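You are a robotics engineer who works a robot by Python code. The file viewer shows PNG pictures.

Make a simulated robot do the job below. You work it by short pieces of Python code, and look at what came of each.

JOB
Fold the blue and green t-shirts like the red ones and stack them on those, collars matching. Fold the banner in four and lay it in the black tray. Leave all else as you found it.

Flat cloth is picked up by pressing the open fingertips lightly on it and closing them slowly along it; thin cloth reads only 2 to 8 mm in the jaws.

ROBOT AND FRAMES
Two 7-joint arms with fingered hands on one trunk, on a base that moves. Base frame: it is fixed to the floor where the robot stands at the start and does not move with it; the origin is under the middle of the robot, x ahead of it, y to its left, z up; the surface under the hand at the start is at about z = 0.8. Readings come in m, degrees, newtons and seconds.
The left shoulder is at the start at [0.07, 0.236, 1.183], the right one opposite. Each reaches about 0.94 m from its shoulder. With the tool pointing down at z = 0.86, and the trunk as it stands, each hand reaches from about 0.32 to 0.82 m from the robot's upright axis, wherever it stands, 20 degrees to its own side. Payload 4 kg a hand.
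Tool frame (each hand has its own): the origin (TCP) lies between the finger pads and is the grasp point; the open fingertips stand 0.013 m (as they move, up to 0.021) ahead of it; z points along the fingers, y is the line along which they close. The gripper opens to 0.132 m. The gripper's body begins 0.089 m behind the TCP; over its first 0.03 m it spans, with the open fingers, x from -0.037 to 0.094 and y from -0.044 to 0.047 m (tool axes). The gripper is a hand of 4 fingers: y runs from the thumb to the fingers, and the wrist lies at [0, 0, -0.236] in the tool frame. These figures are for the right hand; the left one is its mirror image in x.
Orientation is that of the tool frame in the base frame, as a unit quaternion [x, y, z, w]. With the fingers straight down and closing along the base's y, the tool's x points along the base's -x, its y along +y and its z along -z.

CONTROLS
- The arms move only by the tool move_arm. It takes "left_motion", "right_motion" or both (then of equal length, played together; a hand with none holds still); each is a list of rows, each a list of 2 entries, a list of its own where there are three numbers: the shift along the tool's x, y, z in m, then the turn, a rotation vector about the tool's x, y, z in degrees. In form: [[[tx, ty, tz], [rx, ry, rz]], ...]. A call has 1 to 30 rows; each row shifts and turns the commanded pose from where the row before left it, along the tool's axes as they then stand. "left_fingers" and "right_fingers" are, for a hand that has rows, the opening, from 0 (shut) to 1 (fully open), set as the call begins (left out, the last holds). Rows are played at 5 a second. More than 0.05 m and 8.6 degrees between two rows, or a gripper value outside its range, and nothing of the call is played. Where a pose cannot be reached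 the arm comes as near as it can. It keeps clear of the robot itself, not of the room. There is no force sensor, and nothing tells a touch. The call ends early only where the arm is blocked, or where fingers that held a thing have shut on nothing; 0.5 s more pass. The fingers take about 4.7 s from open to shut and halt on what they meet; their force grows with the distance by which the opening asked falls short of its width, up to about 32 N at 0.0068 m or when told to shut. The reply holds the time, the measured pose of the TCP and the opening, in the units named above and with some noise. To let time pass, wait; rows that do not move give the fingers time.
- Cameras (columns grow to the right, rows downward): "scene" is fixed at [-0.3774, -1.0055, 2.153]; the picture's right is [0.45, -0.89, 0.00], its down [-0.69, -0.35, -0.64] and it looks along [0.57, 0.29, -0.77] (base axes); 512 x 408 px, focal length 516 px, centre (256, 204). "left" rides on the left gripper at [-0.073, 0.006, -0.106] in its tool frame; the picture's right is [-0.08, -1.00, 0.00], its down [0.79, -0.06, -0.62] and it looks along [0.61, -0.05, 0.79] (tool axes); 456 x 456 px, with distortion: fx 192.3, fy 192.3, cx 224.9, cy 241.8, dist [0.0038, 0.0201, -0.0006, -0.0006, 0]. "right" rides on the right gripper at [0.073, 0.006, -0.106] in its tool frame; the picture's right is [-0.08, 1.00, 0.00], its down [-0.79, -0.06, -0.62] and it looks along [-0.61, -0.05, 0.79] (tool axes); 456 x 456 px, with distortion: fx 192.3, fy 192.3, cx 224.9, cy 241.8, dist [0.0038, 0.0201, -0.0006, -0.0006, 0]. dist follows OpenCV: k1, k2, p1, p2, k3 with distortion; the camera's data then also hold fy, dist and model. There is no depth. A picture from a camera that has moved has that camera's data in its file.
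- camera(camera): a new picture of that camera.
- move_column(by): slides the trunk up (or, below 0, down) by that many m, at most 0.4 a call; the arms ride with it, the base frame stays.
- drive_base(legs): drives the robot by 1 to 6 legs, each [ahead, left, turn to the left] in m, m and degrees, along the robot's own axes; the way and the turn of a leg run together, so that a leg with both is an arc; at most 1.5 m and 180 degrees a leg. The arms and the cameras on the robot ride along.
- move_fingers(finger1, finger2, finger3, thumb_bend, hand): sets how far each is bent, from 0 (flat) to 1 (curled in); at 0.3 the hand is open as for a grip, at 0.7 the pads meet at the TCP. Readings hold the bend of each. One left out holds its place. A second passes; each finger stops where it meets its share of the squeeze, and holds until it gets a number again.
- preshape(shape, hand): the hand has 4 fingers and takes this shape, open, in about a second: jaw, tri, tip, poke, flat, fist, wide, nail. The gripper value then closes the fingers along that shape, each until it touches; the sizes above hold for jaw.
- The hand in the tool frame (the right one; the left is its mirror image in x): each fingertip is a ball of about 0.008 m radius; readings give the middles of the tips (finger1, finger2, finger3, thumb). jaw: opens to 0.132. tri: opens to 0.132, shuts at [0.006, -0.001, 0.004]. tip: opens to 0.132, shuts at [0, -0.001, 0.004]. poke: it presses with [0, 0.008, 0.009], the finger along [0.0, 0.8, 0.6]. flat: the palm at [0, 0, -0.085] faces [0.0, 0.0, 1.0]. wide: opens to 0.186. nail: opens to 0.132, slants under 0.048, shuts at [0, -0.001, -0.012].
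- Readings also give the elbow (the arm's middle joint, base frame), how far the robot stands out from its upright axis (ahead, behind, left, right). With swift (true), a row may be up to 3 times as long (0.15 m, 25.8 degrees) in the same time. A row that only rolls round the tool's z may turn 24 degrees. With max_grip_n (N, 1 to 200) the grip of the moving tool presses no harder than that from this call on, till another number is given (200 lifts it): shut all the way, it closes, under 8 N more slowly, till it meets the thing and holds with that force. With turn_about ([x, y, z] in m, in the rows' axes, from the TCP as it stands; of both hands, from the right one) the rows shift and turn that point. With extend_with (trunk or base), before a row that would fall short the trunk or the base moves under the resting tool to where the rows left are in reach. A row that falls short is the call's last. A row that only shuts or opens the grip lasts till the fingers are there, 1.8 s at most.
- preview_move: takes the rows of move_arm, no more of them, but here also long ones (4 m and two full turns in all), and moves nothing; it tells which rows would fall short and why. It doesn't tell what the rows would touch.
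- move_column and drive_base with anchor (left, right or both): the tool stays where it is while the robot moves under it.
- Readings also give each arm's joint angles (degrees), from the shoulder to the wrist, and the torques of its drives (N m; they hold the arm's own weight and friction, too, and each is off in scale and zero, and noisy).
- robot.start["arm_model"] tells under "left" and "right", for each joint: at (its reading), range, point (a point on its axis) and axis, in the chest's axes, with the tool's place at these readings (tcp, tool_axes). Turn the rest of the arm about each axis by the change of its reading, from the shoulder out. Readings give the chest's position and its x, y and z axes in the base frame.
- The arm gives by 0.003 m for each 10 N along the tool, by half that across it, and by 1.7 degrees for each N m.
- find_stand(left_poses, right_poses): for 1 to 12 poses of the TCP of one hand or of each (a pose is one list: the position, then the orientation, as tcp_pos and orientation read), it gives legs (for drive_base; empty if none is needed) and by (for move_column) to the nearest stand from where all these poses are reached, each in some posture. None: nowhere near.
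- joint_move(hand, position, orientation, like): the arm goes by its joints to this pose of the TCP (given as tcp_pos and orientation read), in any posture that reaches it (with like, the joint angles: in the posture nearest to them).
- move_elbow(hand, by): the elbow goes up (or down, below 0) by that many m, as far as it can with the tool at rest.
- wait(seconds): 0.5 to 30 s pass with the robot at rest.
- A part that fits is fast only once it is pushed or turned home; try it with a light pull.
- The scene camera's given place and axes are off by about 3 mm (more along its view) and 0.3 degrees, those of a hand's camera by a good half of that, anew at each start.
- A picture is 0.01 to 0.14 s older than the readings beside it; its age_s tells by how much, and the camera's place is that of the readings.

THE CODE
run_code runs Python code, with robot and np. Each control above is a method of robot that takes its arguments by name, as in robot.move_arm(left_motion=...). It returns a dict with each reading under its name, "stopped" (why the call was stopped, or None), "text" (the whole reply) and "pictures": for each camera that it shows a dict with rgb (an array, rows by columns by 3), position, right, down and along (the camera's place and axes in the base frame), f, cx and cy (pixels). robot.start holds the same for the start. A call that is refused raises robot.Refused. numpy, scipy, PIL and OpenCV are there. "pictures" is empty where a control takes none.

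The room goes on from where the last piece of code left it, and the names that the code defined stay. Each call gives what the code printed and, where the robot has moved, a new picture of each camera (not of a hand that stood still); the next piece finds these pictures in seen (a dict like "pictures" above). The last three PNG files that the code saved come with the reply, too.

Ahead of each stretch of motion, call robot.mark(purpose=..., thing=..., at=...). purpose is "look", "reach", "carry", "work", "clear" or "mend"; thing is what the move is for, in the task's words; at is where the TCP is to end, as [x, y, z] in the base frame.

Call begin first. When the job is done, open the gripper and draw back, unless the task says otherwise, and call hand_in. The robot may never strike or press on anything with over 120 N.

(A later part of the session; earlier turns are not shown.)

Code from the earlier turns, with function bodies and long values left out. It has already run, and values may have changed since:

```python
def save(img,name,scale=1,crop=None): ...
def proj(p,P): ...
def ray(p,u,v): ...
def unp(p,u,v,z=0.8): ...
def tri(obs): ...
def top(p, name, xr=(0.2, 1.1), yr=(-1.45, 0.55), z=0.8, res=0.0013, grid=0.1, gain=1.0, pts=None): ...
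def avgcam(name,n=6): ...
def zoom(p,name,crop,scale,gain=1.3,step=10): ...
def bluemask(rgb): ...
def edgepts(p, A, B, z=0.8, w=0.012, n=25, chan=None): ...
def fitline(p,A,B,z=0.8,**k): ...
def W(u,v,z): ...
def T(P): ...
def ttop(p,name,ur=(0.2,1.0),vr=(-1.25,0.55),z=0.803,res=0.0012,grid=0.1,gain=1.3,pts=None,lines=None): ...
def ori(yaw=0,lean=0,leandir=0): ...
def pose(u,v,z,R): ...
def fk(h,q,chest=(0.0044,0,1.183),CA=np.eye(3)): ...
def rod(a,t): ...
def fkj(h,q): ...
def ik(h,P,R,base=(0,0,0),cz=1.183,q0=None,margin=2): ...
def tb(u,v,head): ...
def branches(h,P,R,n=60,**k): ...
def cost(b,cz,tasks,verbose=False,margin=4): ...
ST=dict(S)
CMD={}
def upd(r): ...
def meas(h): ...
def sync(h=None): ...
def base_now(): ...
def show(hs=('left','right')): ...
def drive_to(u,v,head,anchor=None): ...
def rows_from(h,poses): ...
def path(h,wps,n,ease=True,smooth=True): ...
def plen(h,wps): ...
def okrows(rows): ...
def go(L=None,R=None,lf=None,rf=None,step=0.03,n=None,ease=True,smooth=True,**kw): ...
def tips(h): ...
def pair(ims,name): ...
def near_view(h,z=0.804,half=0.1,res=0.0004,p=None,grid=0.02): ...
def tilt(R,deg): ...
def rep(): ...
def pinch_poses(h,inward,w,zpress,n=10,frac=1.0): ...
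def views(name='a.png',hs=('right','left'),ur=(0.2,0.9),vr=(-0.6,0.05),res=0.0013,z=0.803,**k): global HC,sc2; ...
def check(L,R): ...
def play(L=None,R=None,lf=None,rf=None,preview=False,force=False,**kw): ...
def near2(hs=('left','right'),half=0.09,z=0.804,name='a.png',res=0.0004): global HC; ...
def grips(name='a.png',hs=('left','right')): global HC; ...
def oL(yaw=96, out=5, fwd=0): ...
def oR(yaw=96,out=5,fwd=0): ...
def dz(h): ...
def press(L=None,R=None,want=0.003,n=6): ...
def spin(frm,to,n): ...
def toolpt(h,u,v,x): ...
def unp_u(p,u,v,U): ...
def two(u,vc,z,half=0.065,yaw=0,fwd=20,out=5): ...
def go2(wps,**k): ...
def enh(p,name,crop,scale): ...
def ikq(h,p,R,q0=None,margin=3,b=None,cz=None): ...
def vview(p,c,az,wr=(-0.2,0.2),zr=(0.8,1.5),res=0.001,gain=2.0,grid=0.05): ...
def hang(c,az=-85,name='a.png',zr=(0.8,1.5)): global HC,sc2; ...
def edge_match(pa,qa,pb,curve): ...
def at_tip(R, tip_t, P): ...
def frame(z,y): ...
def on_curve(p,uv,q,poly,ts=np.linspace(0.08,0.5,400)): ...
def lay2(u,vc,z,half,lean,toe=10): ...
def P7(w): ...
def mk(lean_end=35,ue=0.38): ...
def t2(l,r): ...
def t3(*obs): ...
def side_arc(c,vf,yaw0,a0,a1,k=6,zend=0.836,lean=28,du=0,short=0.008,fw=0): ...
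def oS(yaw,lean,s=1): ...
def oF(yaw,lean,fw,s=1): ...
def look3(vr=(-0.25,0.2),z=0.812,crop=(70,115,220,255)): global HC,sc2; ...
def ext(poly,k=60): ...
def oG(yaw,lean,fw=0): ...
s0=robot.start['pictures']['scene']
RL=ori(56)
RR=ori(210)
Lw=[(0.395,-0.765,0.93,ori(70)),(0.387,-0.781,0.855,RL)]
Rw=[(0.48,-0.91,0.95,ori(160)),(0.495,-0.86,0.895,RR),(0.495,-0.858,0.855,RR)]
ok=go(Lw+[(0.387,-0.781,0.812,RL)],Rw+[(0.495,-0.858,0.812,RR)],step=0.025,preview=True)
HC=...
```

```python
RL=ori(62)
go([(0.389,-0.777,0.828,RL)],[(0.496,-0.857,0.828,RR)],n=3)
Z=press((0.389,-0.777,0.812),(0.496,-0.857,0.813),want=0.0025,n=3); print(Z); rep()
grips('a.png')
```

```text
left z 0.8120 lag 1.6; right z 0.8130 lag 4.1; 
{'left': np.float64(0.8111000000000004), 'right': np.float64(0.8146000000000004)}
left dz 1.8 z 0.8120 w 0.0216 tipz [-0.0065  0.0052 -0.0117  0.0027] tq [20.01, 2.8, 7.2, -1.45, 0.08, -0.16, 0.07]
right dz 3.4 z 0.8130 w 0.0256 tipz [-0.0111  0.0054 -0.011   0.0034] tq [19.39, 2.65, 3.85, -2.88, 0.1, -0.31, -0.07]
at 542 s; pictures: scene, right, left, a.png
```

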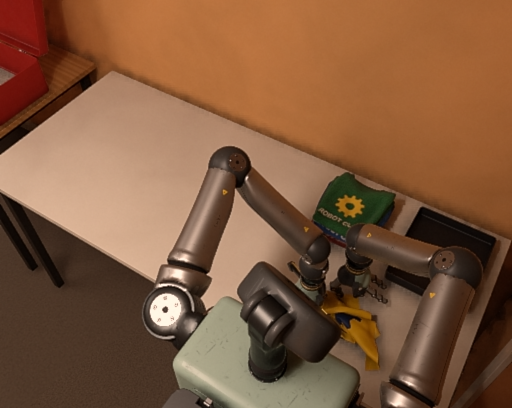

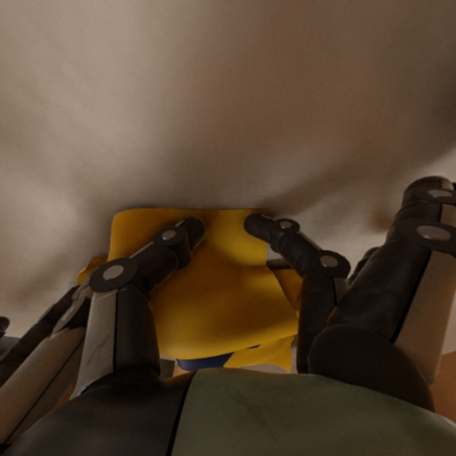

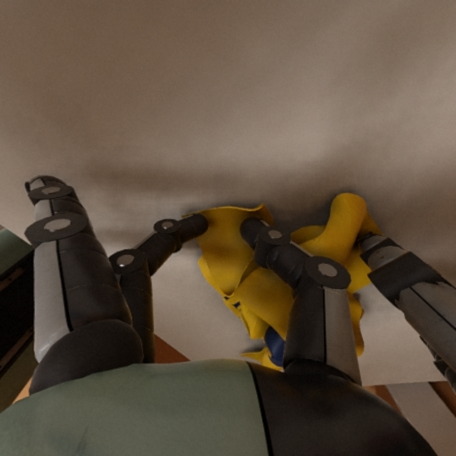

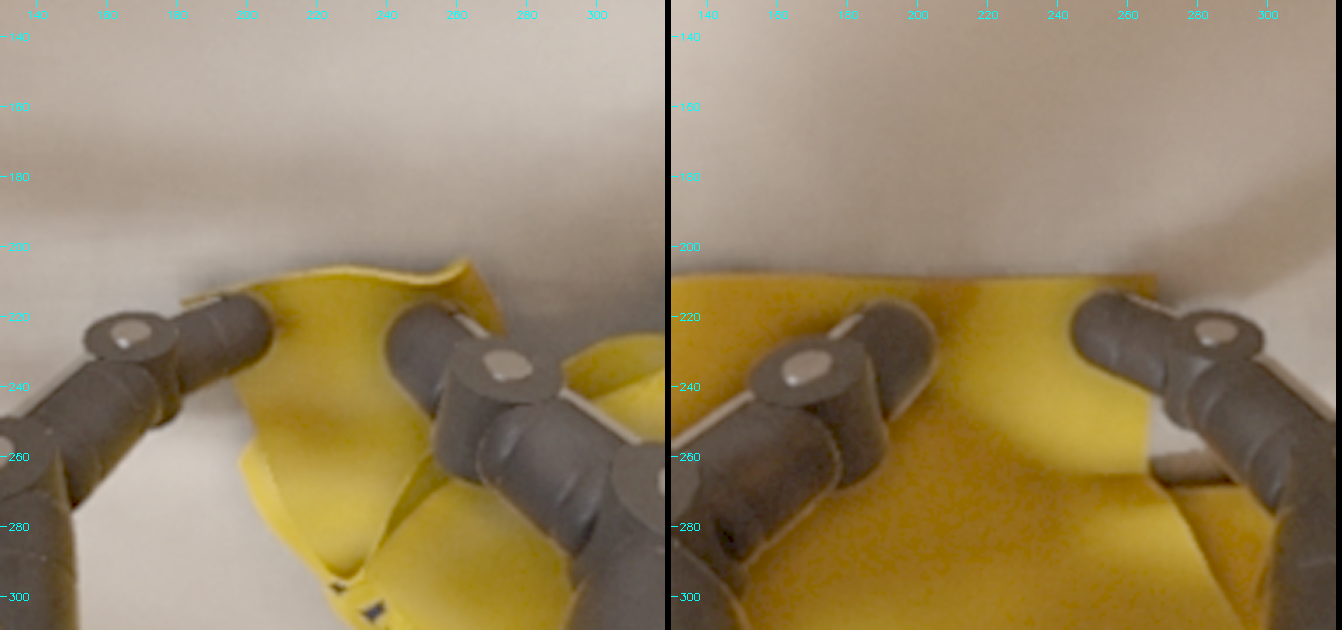

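```python
robot.mark(purpose='work',thing='banner',at=list(map(float,W(0.48,-1.0,1.3))))
PL=pinch_poses('left',(0.883,-0.47),0.022,0.8108,n=8,frac=0.9); PR=pinch_poses('right',(-0.5,0.866),0.026,0.8138,n=8,frac=0.9)
play(PL,PR,lf=0,rf=0,max_grip_n=13)
go([(0.396,-0.776,0.84,RL),(0.395,-0.765,0.885,ori(52))],[(0.49,-0.85,0.84,RR),(0.485,-0.865,0.885,ori(206))],n=5)
print(ST['left_width'],ST['right_width'])
HC={h:avgcam(h,2) for h in ('left','right')}
pair([zoom(HC[h],None,(110,130,340,370),3.2,gain=1.5,step=20) for h in ('left','right')],'b.png')
```

```text
0.0 0.0
at 550 s; pictures: scene, right, left, b.png
```

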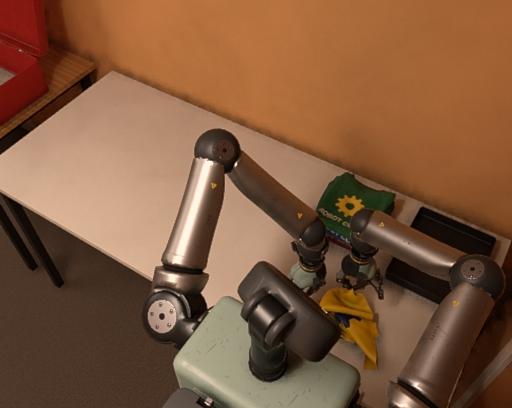

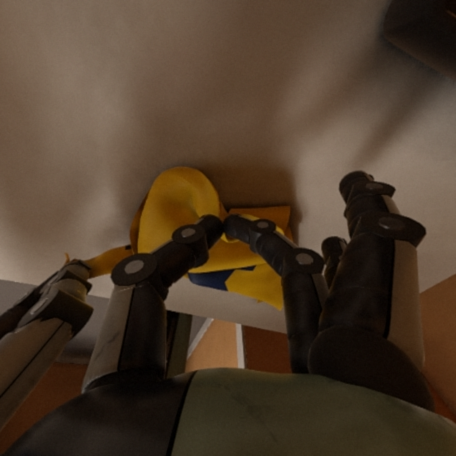

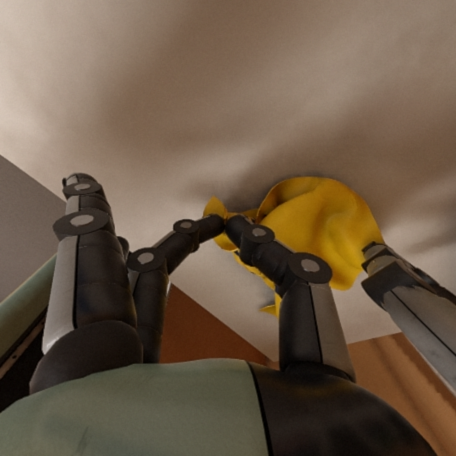

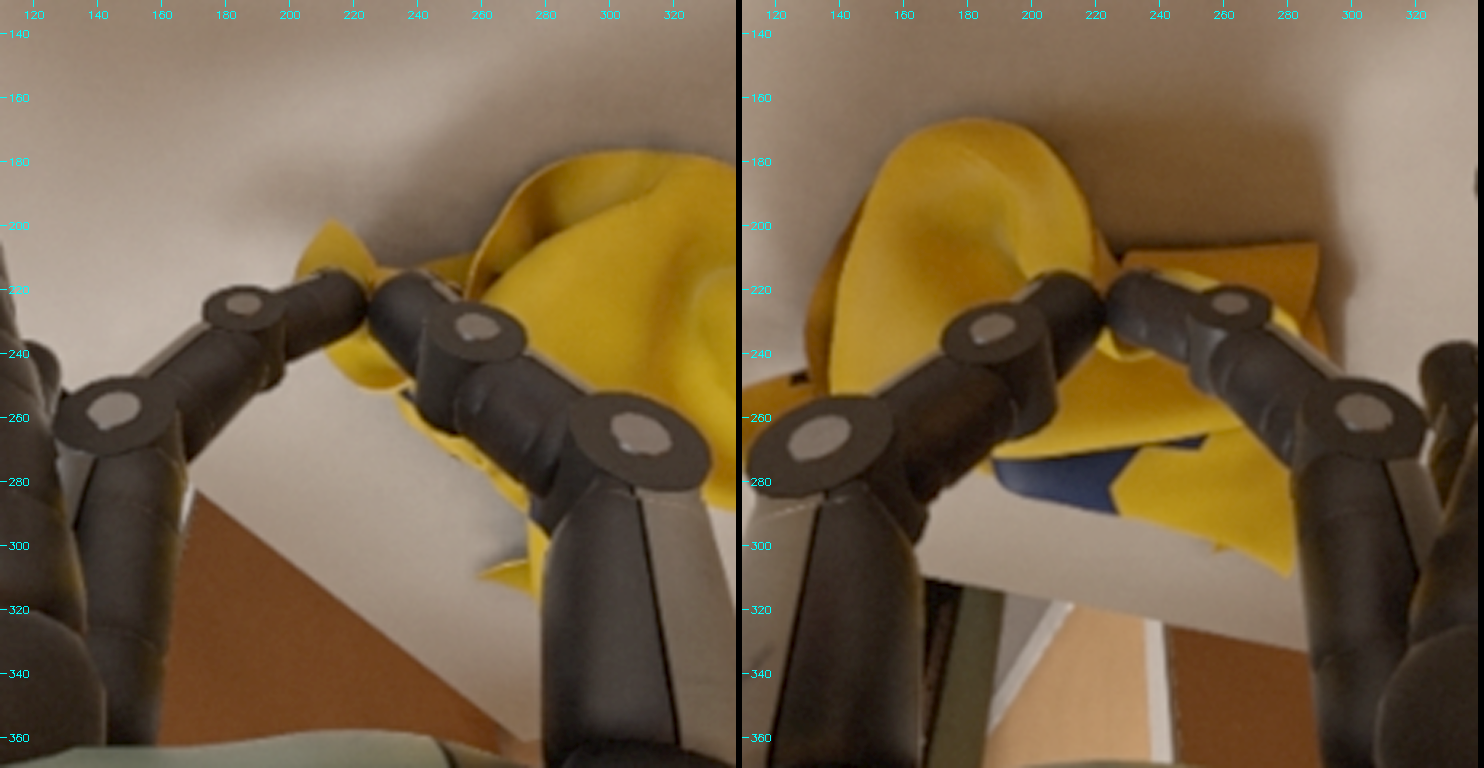

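```python
sc2=avgcam('scene',8); HC={h:avgcam(h,5) for h in ('left','right')}
zoom(sc2,'a.png',(285,250,405,380),8,gain=1.4,step=10)
pair([zoom(HC['left'],None,(180,160,420,330),3.4,gain=1.6,step=20),zoom(HC['right'],None,(50,150,310,320),3.2,gain=1.8,step=20)],'b.png')
print(proj(HC['left'],meas('right')[0]),proj(HC['right'],meas('left')[0]),proj(sc2,meas('right')[0]),proj(sc2,meas('left')[0]))
```

```text
[[395.25224873 265.83789124]] [[ 68.56279432 277.7985313 ]] [[350.51631726 286.35581509]] [[303.71750241 293.65154168]]
at 555 s; pictures: a.png, b.png
```

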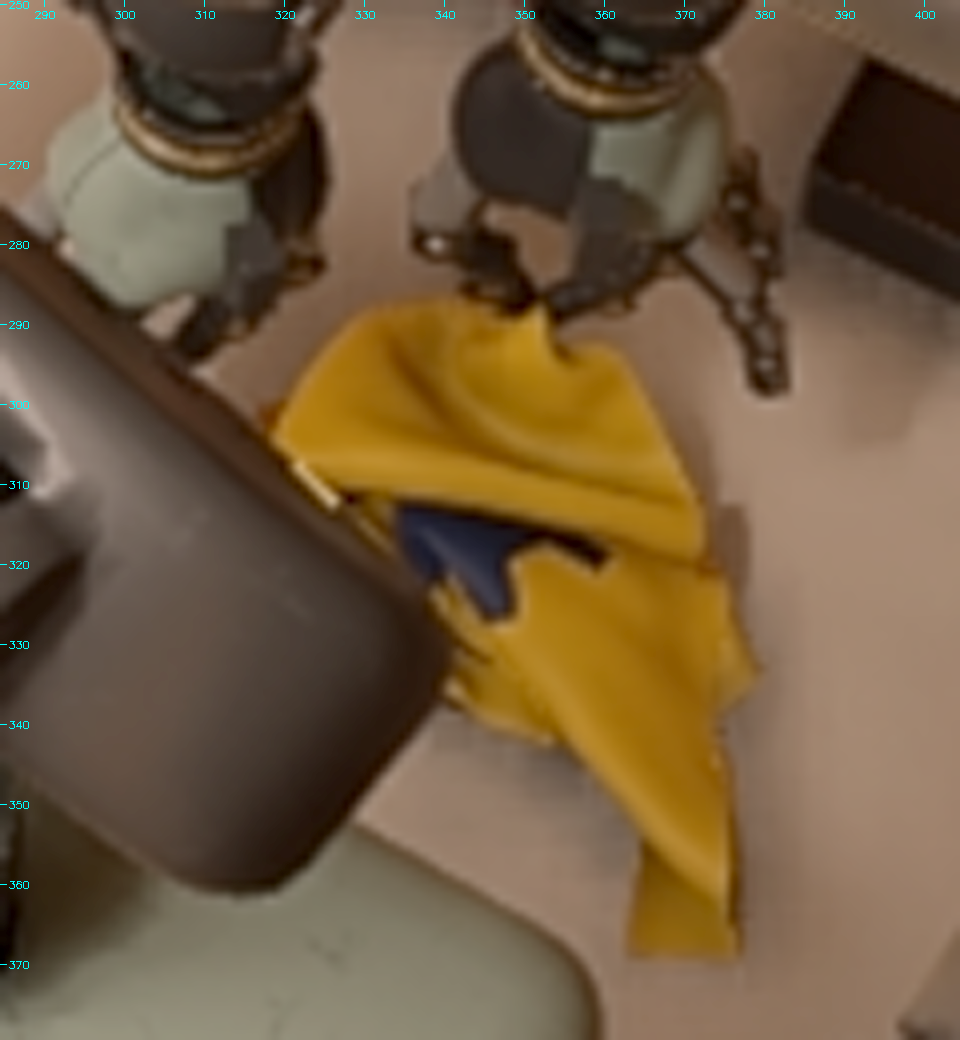

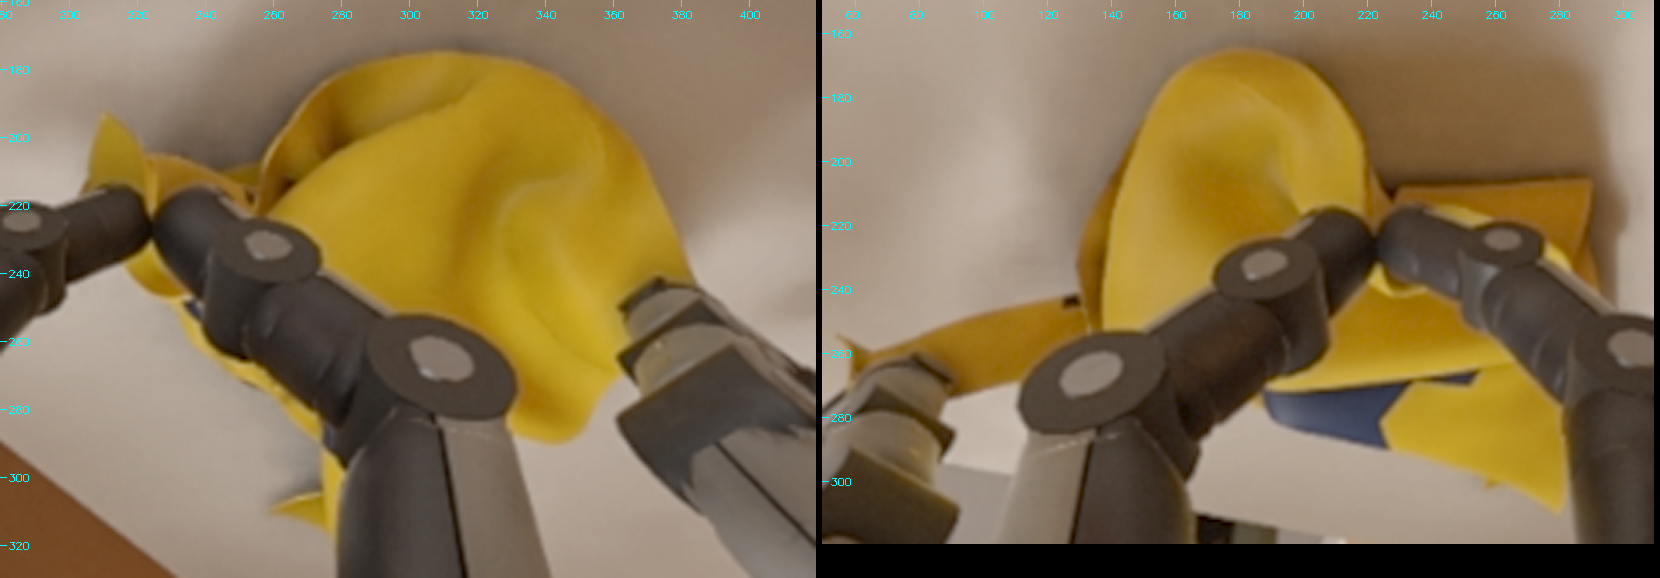

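```python
go([(0.41,-0.765,0.97,ori(35,3,0)),(0.43,-0.77,1.08,ori(15,12,0)),(0.44,-0.77,1.16,ori(5,20,0))],[(0.475,-0.90,0.97,ori(198,3,0)),(0.455,-0.945,1.08,ori(188,12,0)),(0.44,-0.96,1.16,ori(180,20,0))],step=0.022)
sc2=avgcam('scene',4); HC={h:avgcam(h,3) for h in ('left','right')}
pair([zoom(HC[h],None,(0,40,456,400),1.75,gain=1.6,step=40) for h in ('left','right')],'b.png')
zoom(sc2,'a.png',(260,190,420,380),5,gain=1.4,step=20)
```

```text
at 560 s; pictures: scene, right, left, b.png, a.png
```

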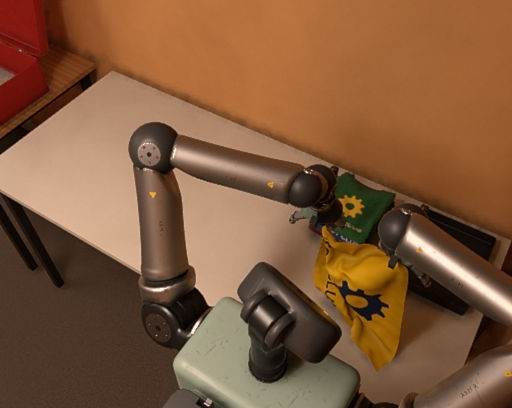

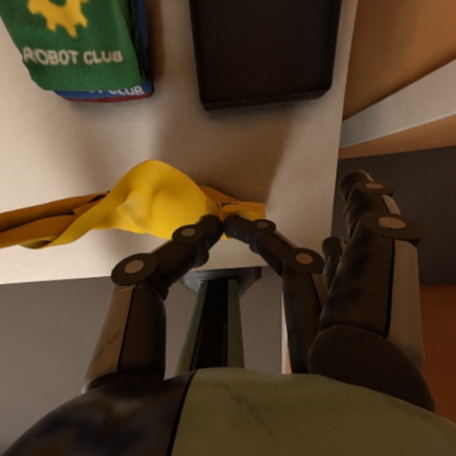

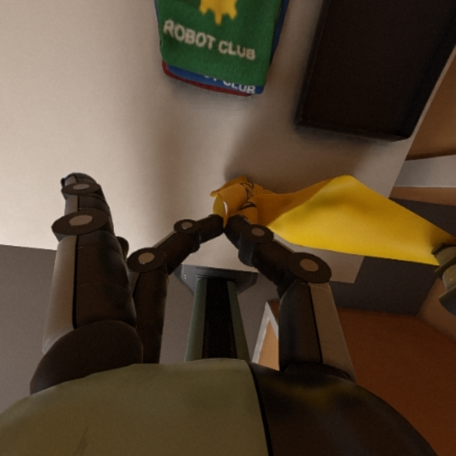

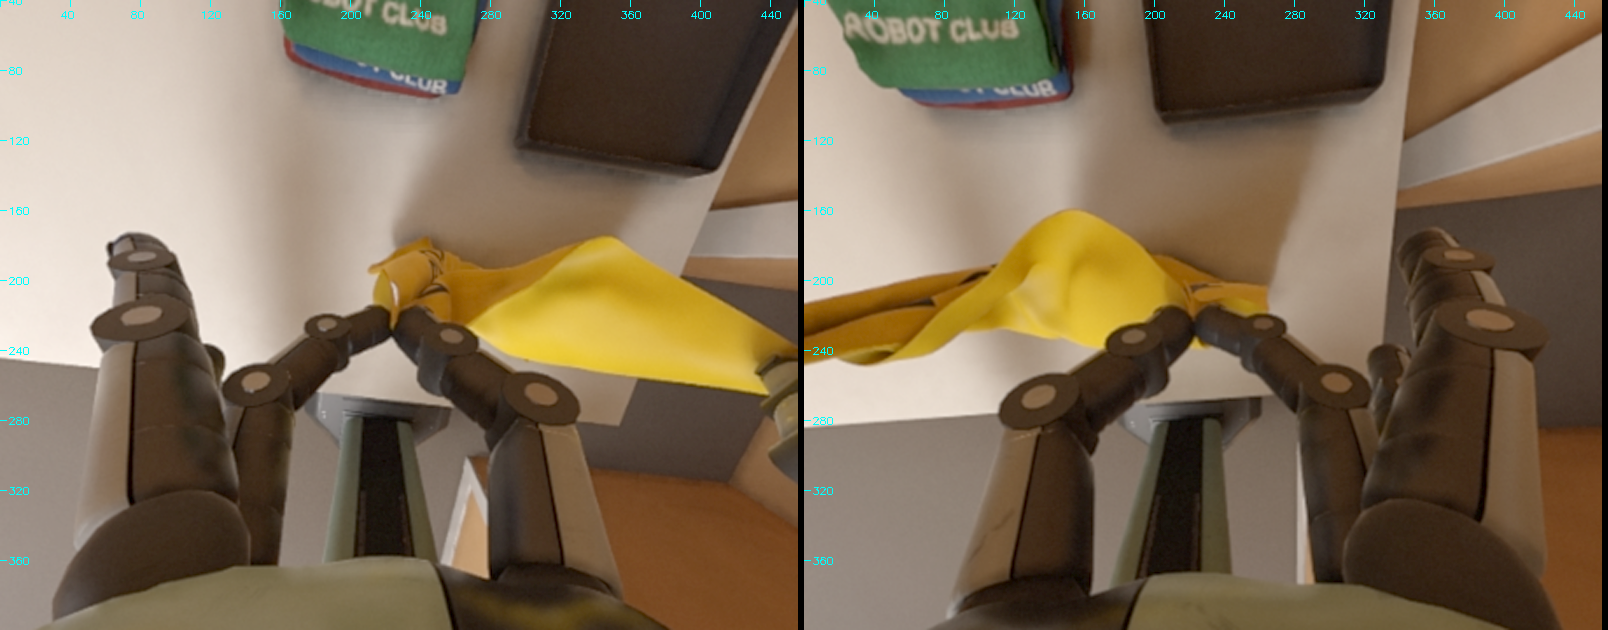

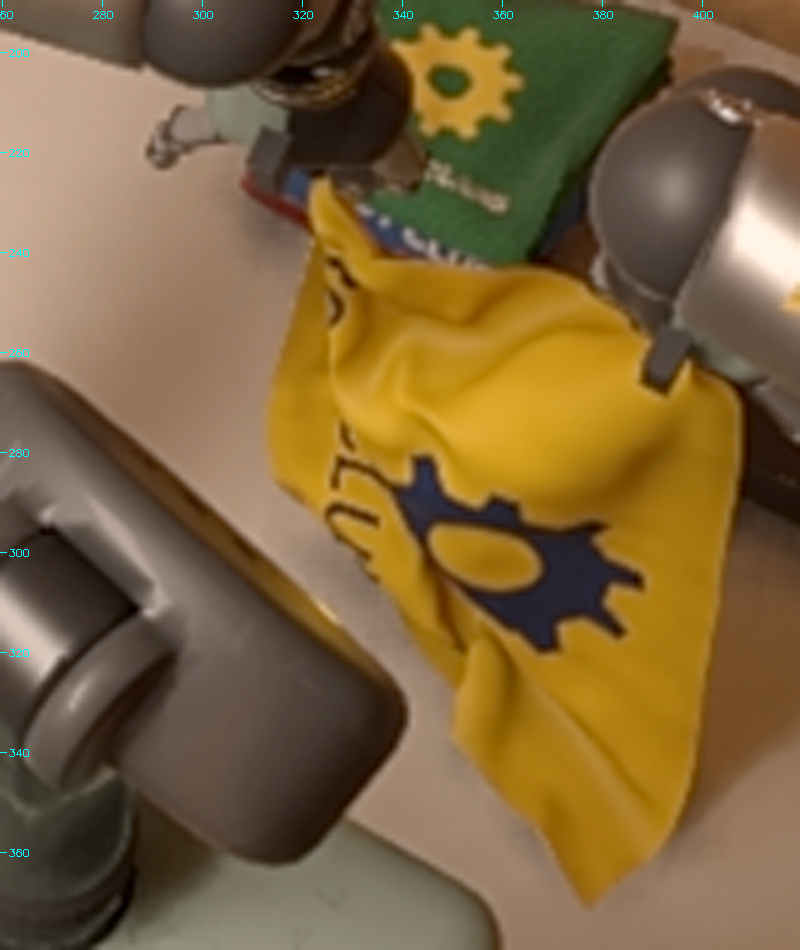

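```python
go([(0.45,-0.745,1.22,ori(2,24,0)),(0.46,-0.735,1.26,ori(0,28,0))],[(0.45,-0.975,1.22,ori(180,24,0)),(0.46,-0.985,1.26,ori(180,28,0))],step=0.02)
sc2=avgcam('scene',4); HC={h:avgcam(h,3) for h in ('left','right')}
pair([zoom(HC[h],None,(0,100,456,340),1.75,gain=1.6,step=40) for h in ('left','right')],'b.png')
pair([zoom(sc2,None,(260,170,440,380),4.2,gain=1.4,step=20),vview(sc2,(0.46,-0.86),0,wr=(-0.22,0.22),zr=(0.78,1.32),res=0.0006,gain=1.4)],'a.png')
```

```text
at 564 s; pictures: scene, right, left, b.png, a.png
```

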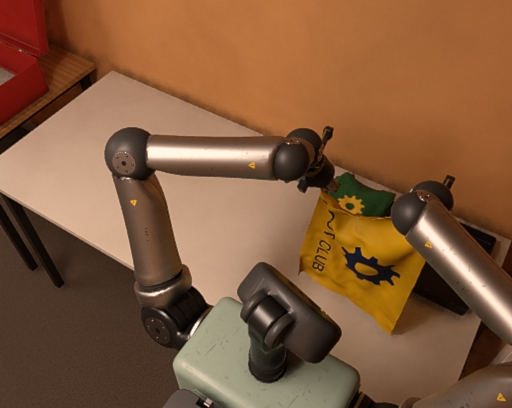

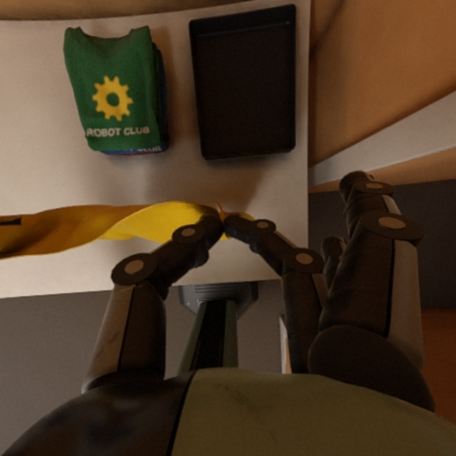

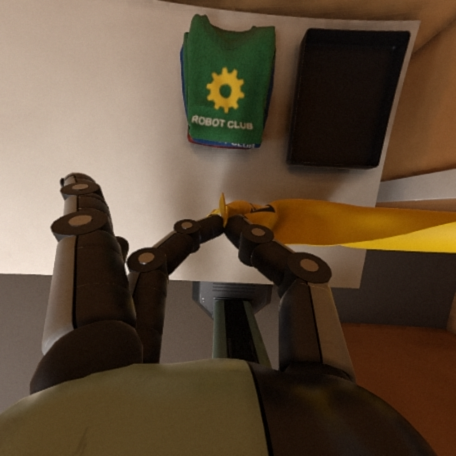

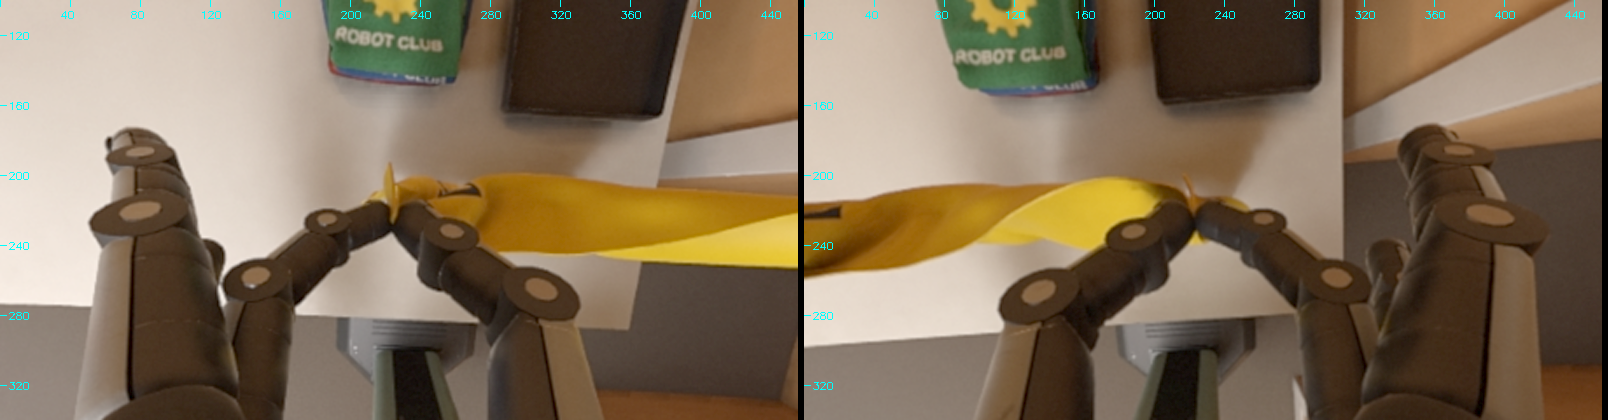

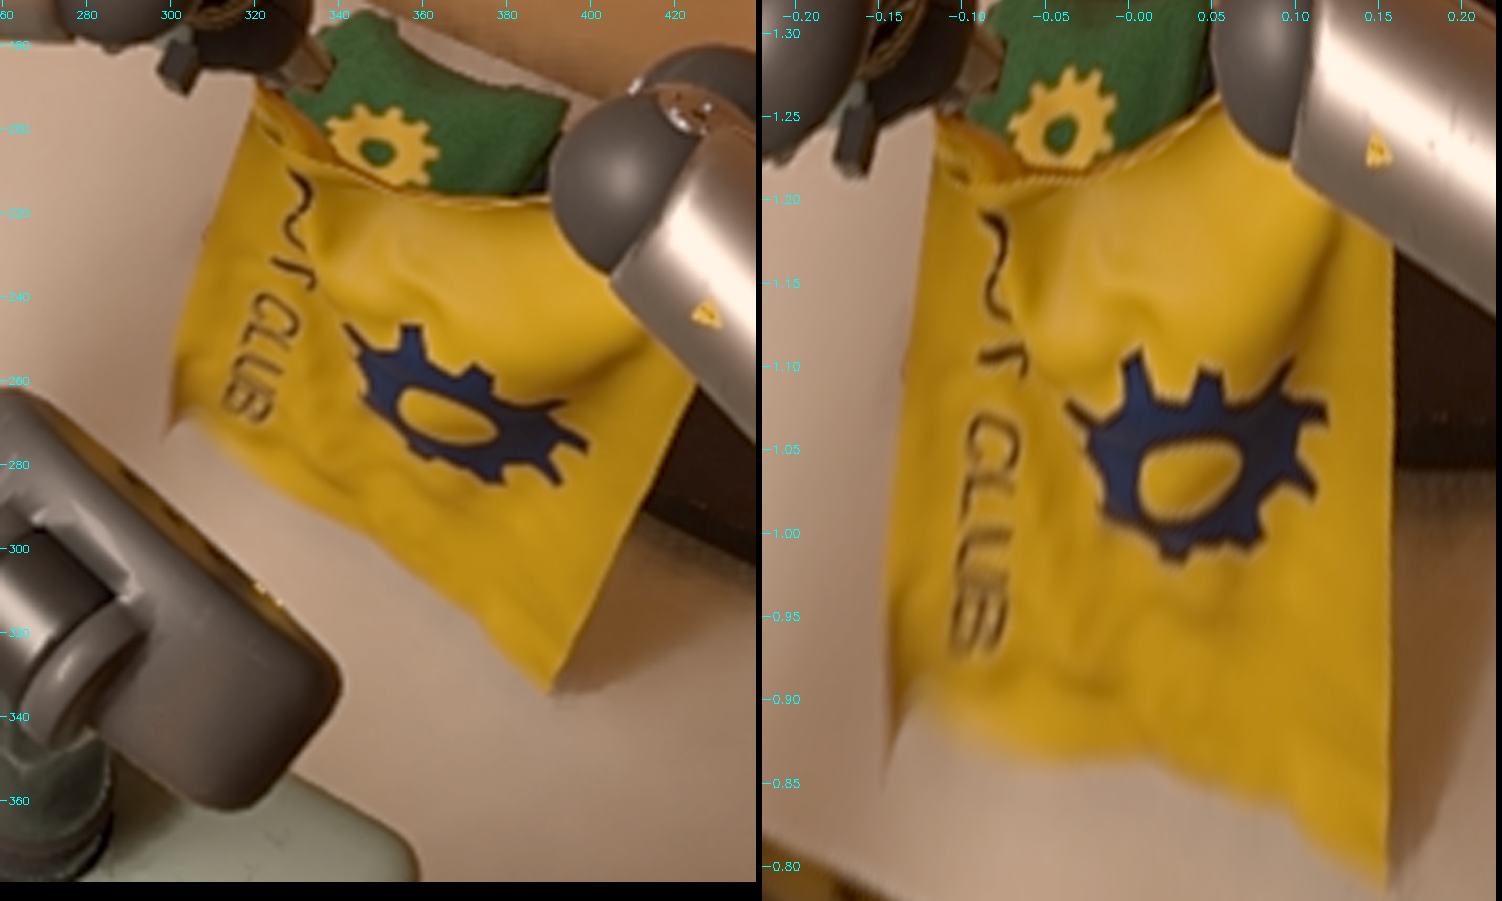

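```python
HC={h:avgcam(h,8) for h in ('left','right')}
pair([zoom(HC['left'],None,(275,15,425,180),5,gain=2.6,step=10),zoom(HC['right'],None,(175,0,325,170),5,gain=2.6,step=10)],'a.png')
pair([ttop(HC[h],None,ur=(0.58,0.98),vr=(-1.22,-0.88),res=0.0006,gain=2.6,z=0.838,grid=0.05) for h in ('left','right')],'b.png')
zoom(HC['left'],'c.png',(195,180,330,265),8,gain=1.5,step=10)
```

```text
at 564 s; pictures: a.png, b.png, c.png
```

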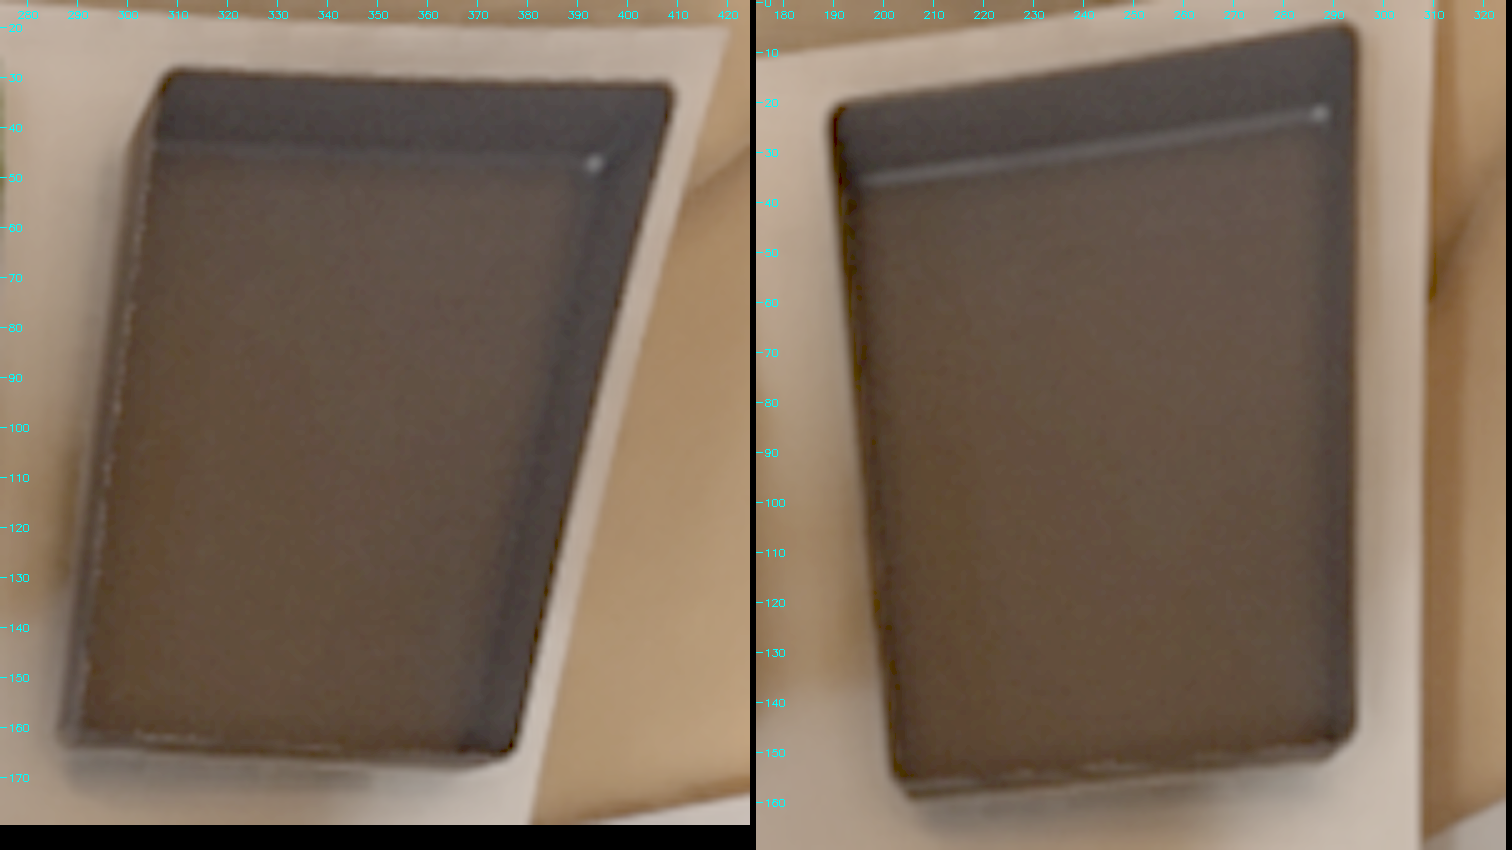

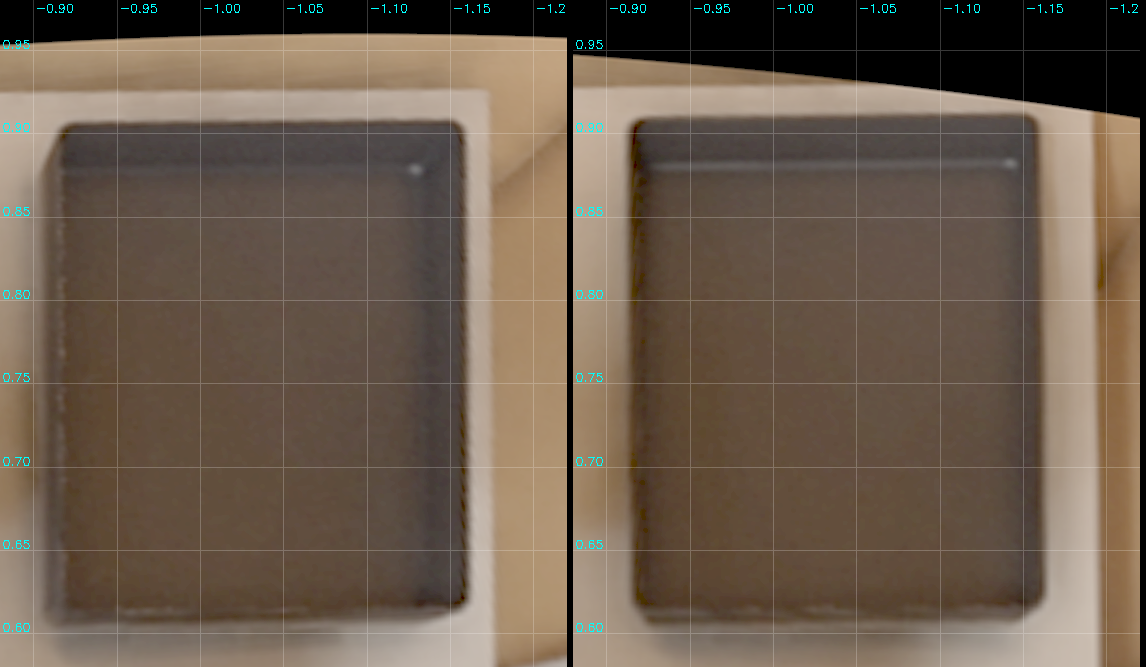

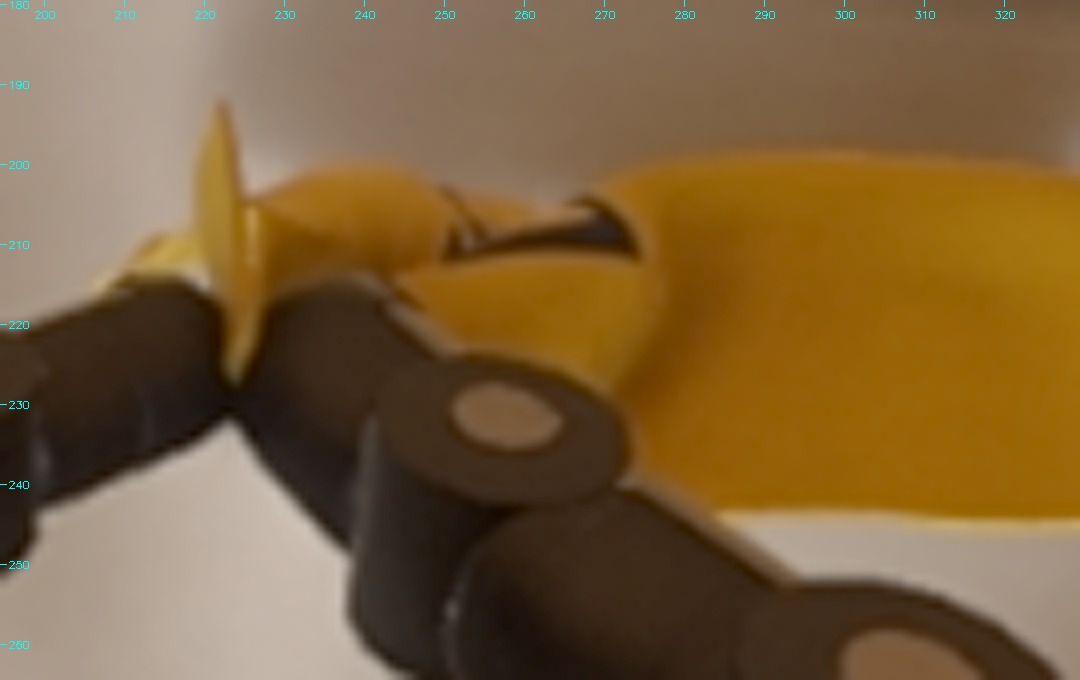

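```python
go([(0.46,-0.722,1.265,ori(68,20,0))],[(0.46,-0.995,1.265,ori(180,28,0))],n=10)
sc2=avgcam('scene',4); HC={h:avgcam(h,3) for h in ('left','right')}
pair([zoom(HC[h],None,(0,100,456,400),1.75,gain=1.6,step=40) for h in ('left','right')],'b.png')
pair([zoom(sc2,None,(260,170,440,380),4.2,gain=1.4,step=20),vview(sc2,(0.46,-0.86),0,wr=(-0.22,0.22),zr=(0.78,1.32),res=0.0006,gain=1.4)],'a.png')
```

```text
at 568 s; pictures: scene, right, left, b.png, a.png
```

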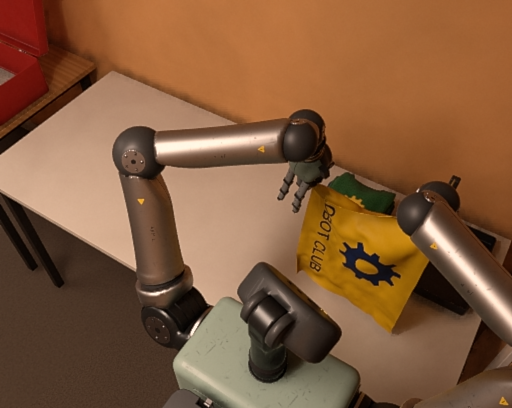

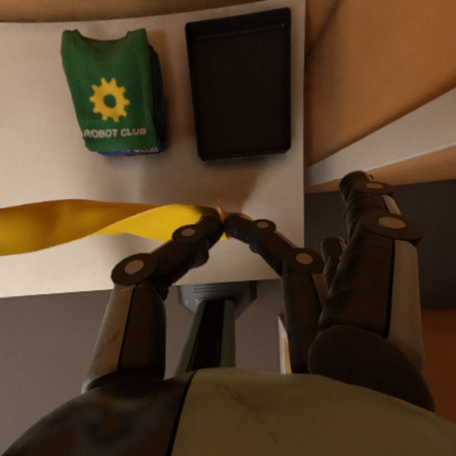

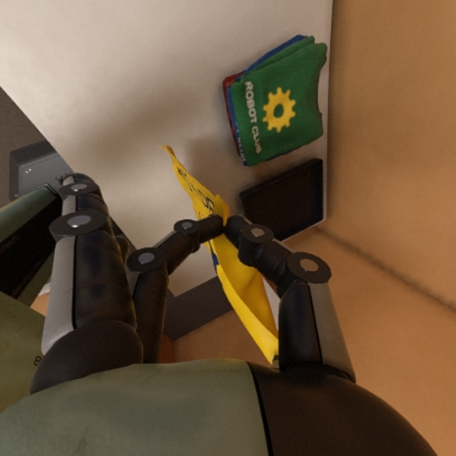

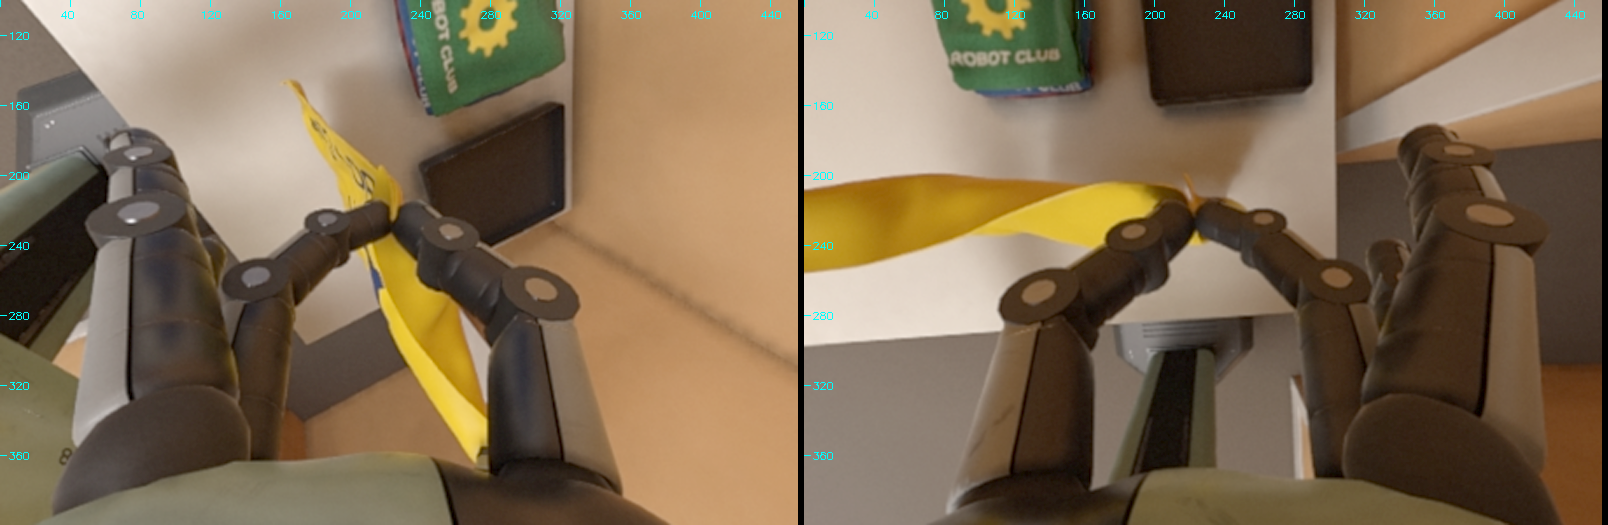

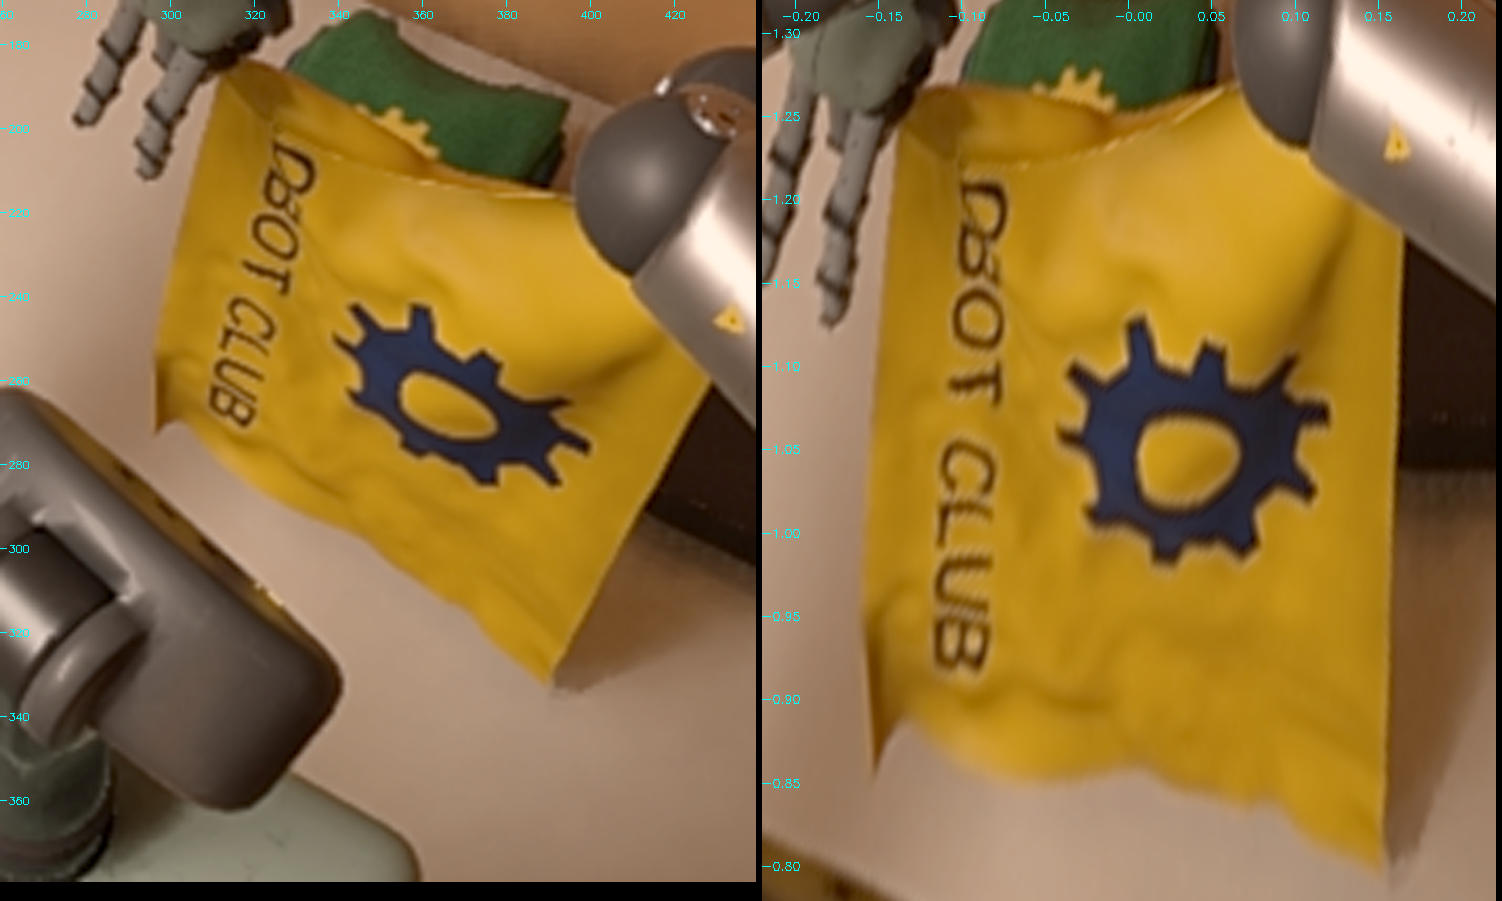

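```python
go([(0.50,-0.719,1.285,ori(68,26,0))],[(0.50,-0.997,1.285,ori(180,42,0))],n=5)
drive_to(-0.03,-0.38,0)
print(T([*base_now()[:2],0]),base_now(),T(CMD['left'][0]),T(CMD['right'][0]))
vc=-0.38
def bn(u,z,ll,lr,half=0.139,yl=68,yr=180,v=None):
    v=vc if v is None else v
    return (u,v+half,z,ori(yl,ll,0)),(u,v-half,z,ori(yr,lr,0))
go2([bn(0.68,1.285,38,52),bn(0.80,1.275,48,60)],step=0.025)
sc2=avgcam('scene',4); HC={h:avgcam(h,3) for h in ('left','right')}
pair([zoom(HC[h],None,(0,100,456,400),1.75,gain=1.6,step=40) for h in ('left','right')],'b.png')
pair([zoom(sc2,None,(180,20,380,230),4.2,gain=1.4,step=20),vview(sc2,(0.80,vc),0,wr=(-0.22,0.22),zr=(0.78,1.32),res=0.0006,gain=1.4)],'a.png')
```

```text
[-0.02533243 -0.37362964  0.        ] (-0.0578, -0.37, -5.4) [ 0.50001929 -0.24113805  1.2856    ] [ 0.4977573  -0.51818946  1.2851    ]
at 579 s; pictures: scene, right, left, b.png, a.png
```

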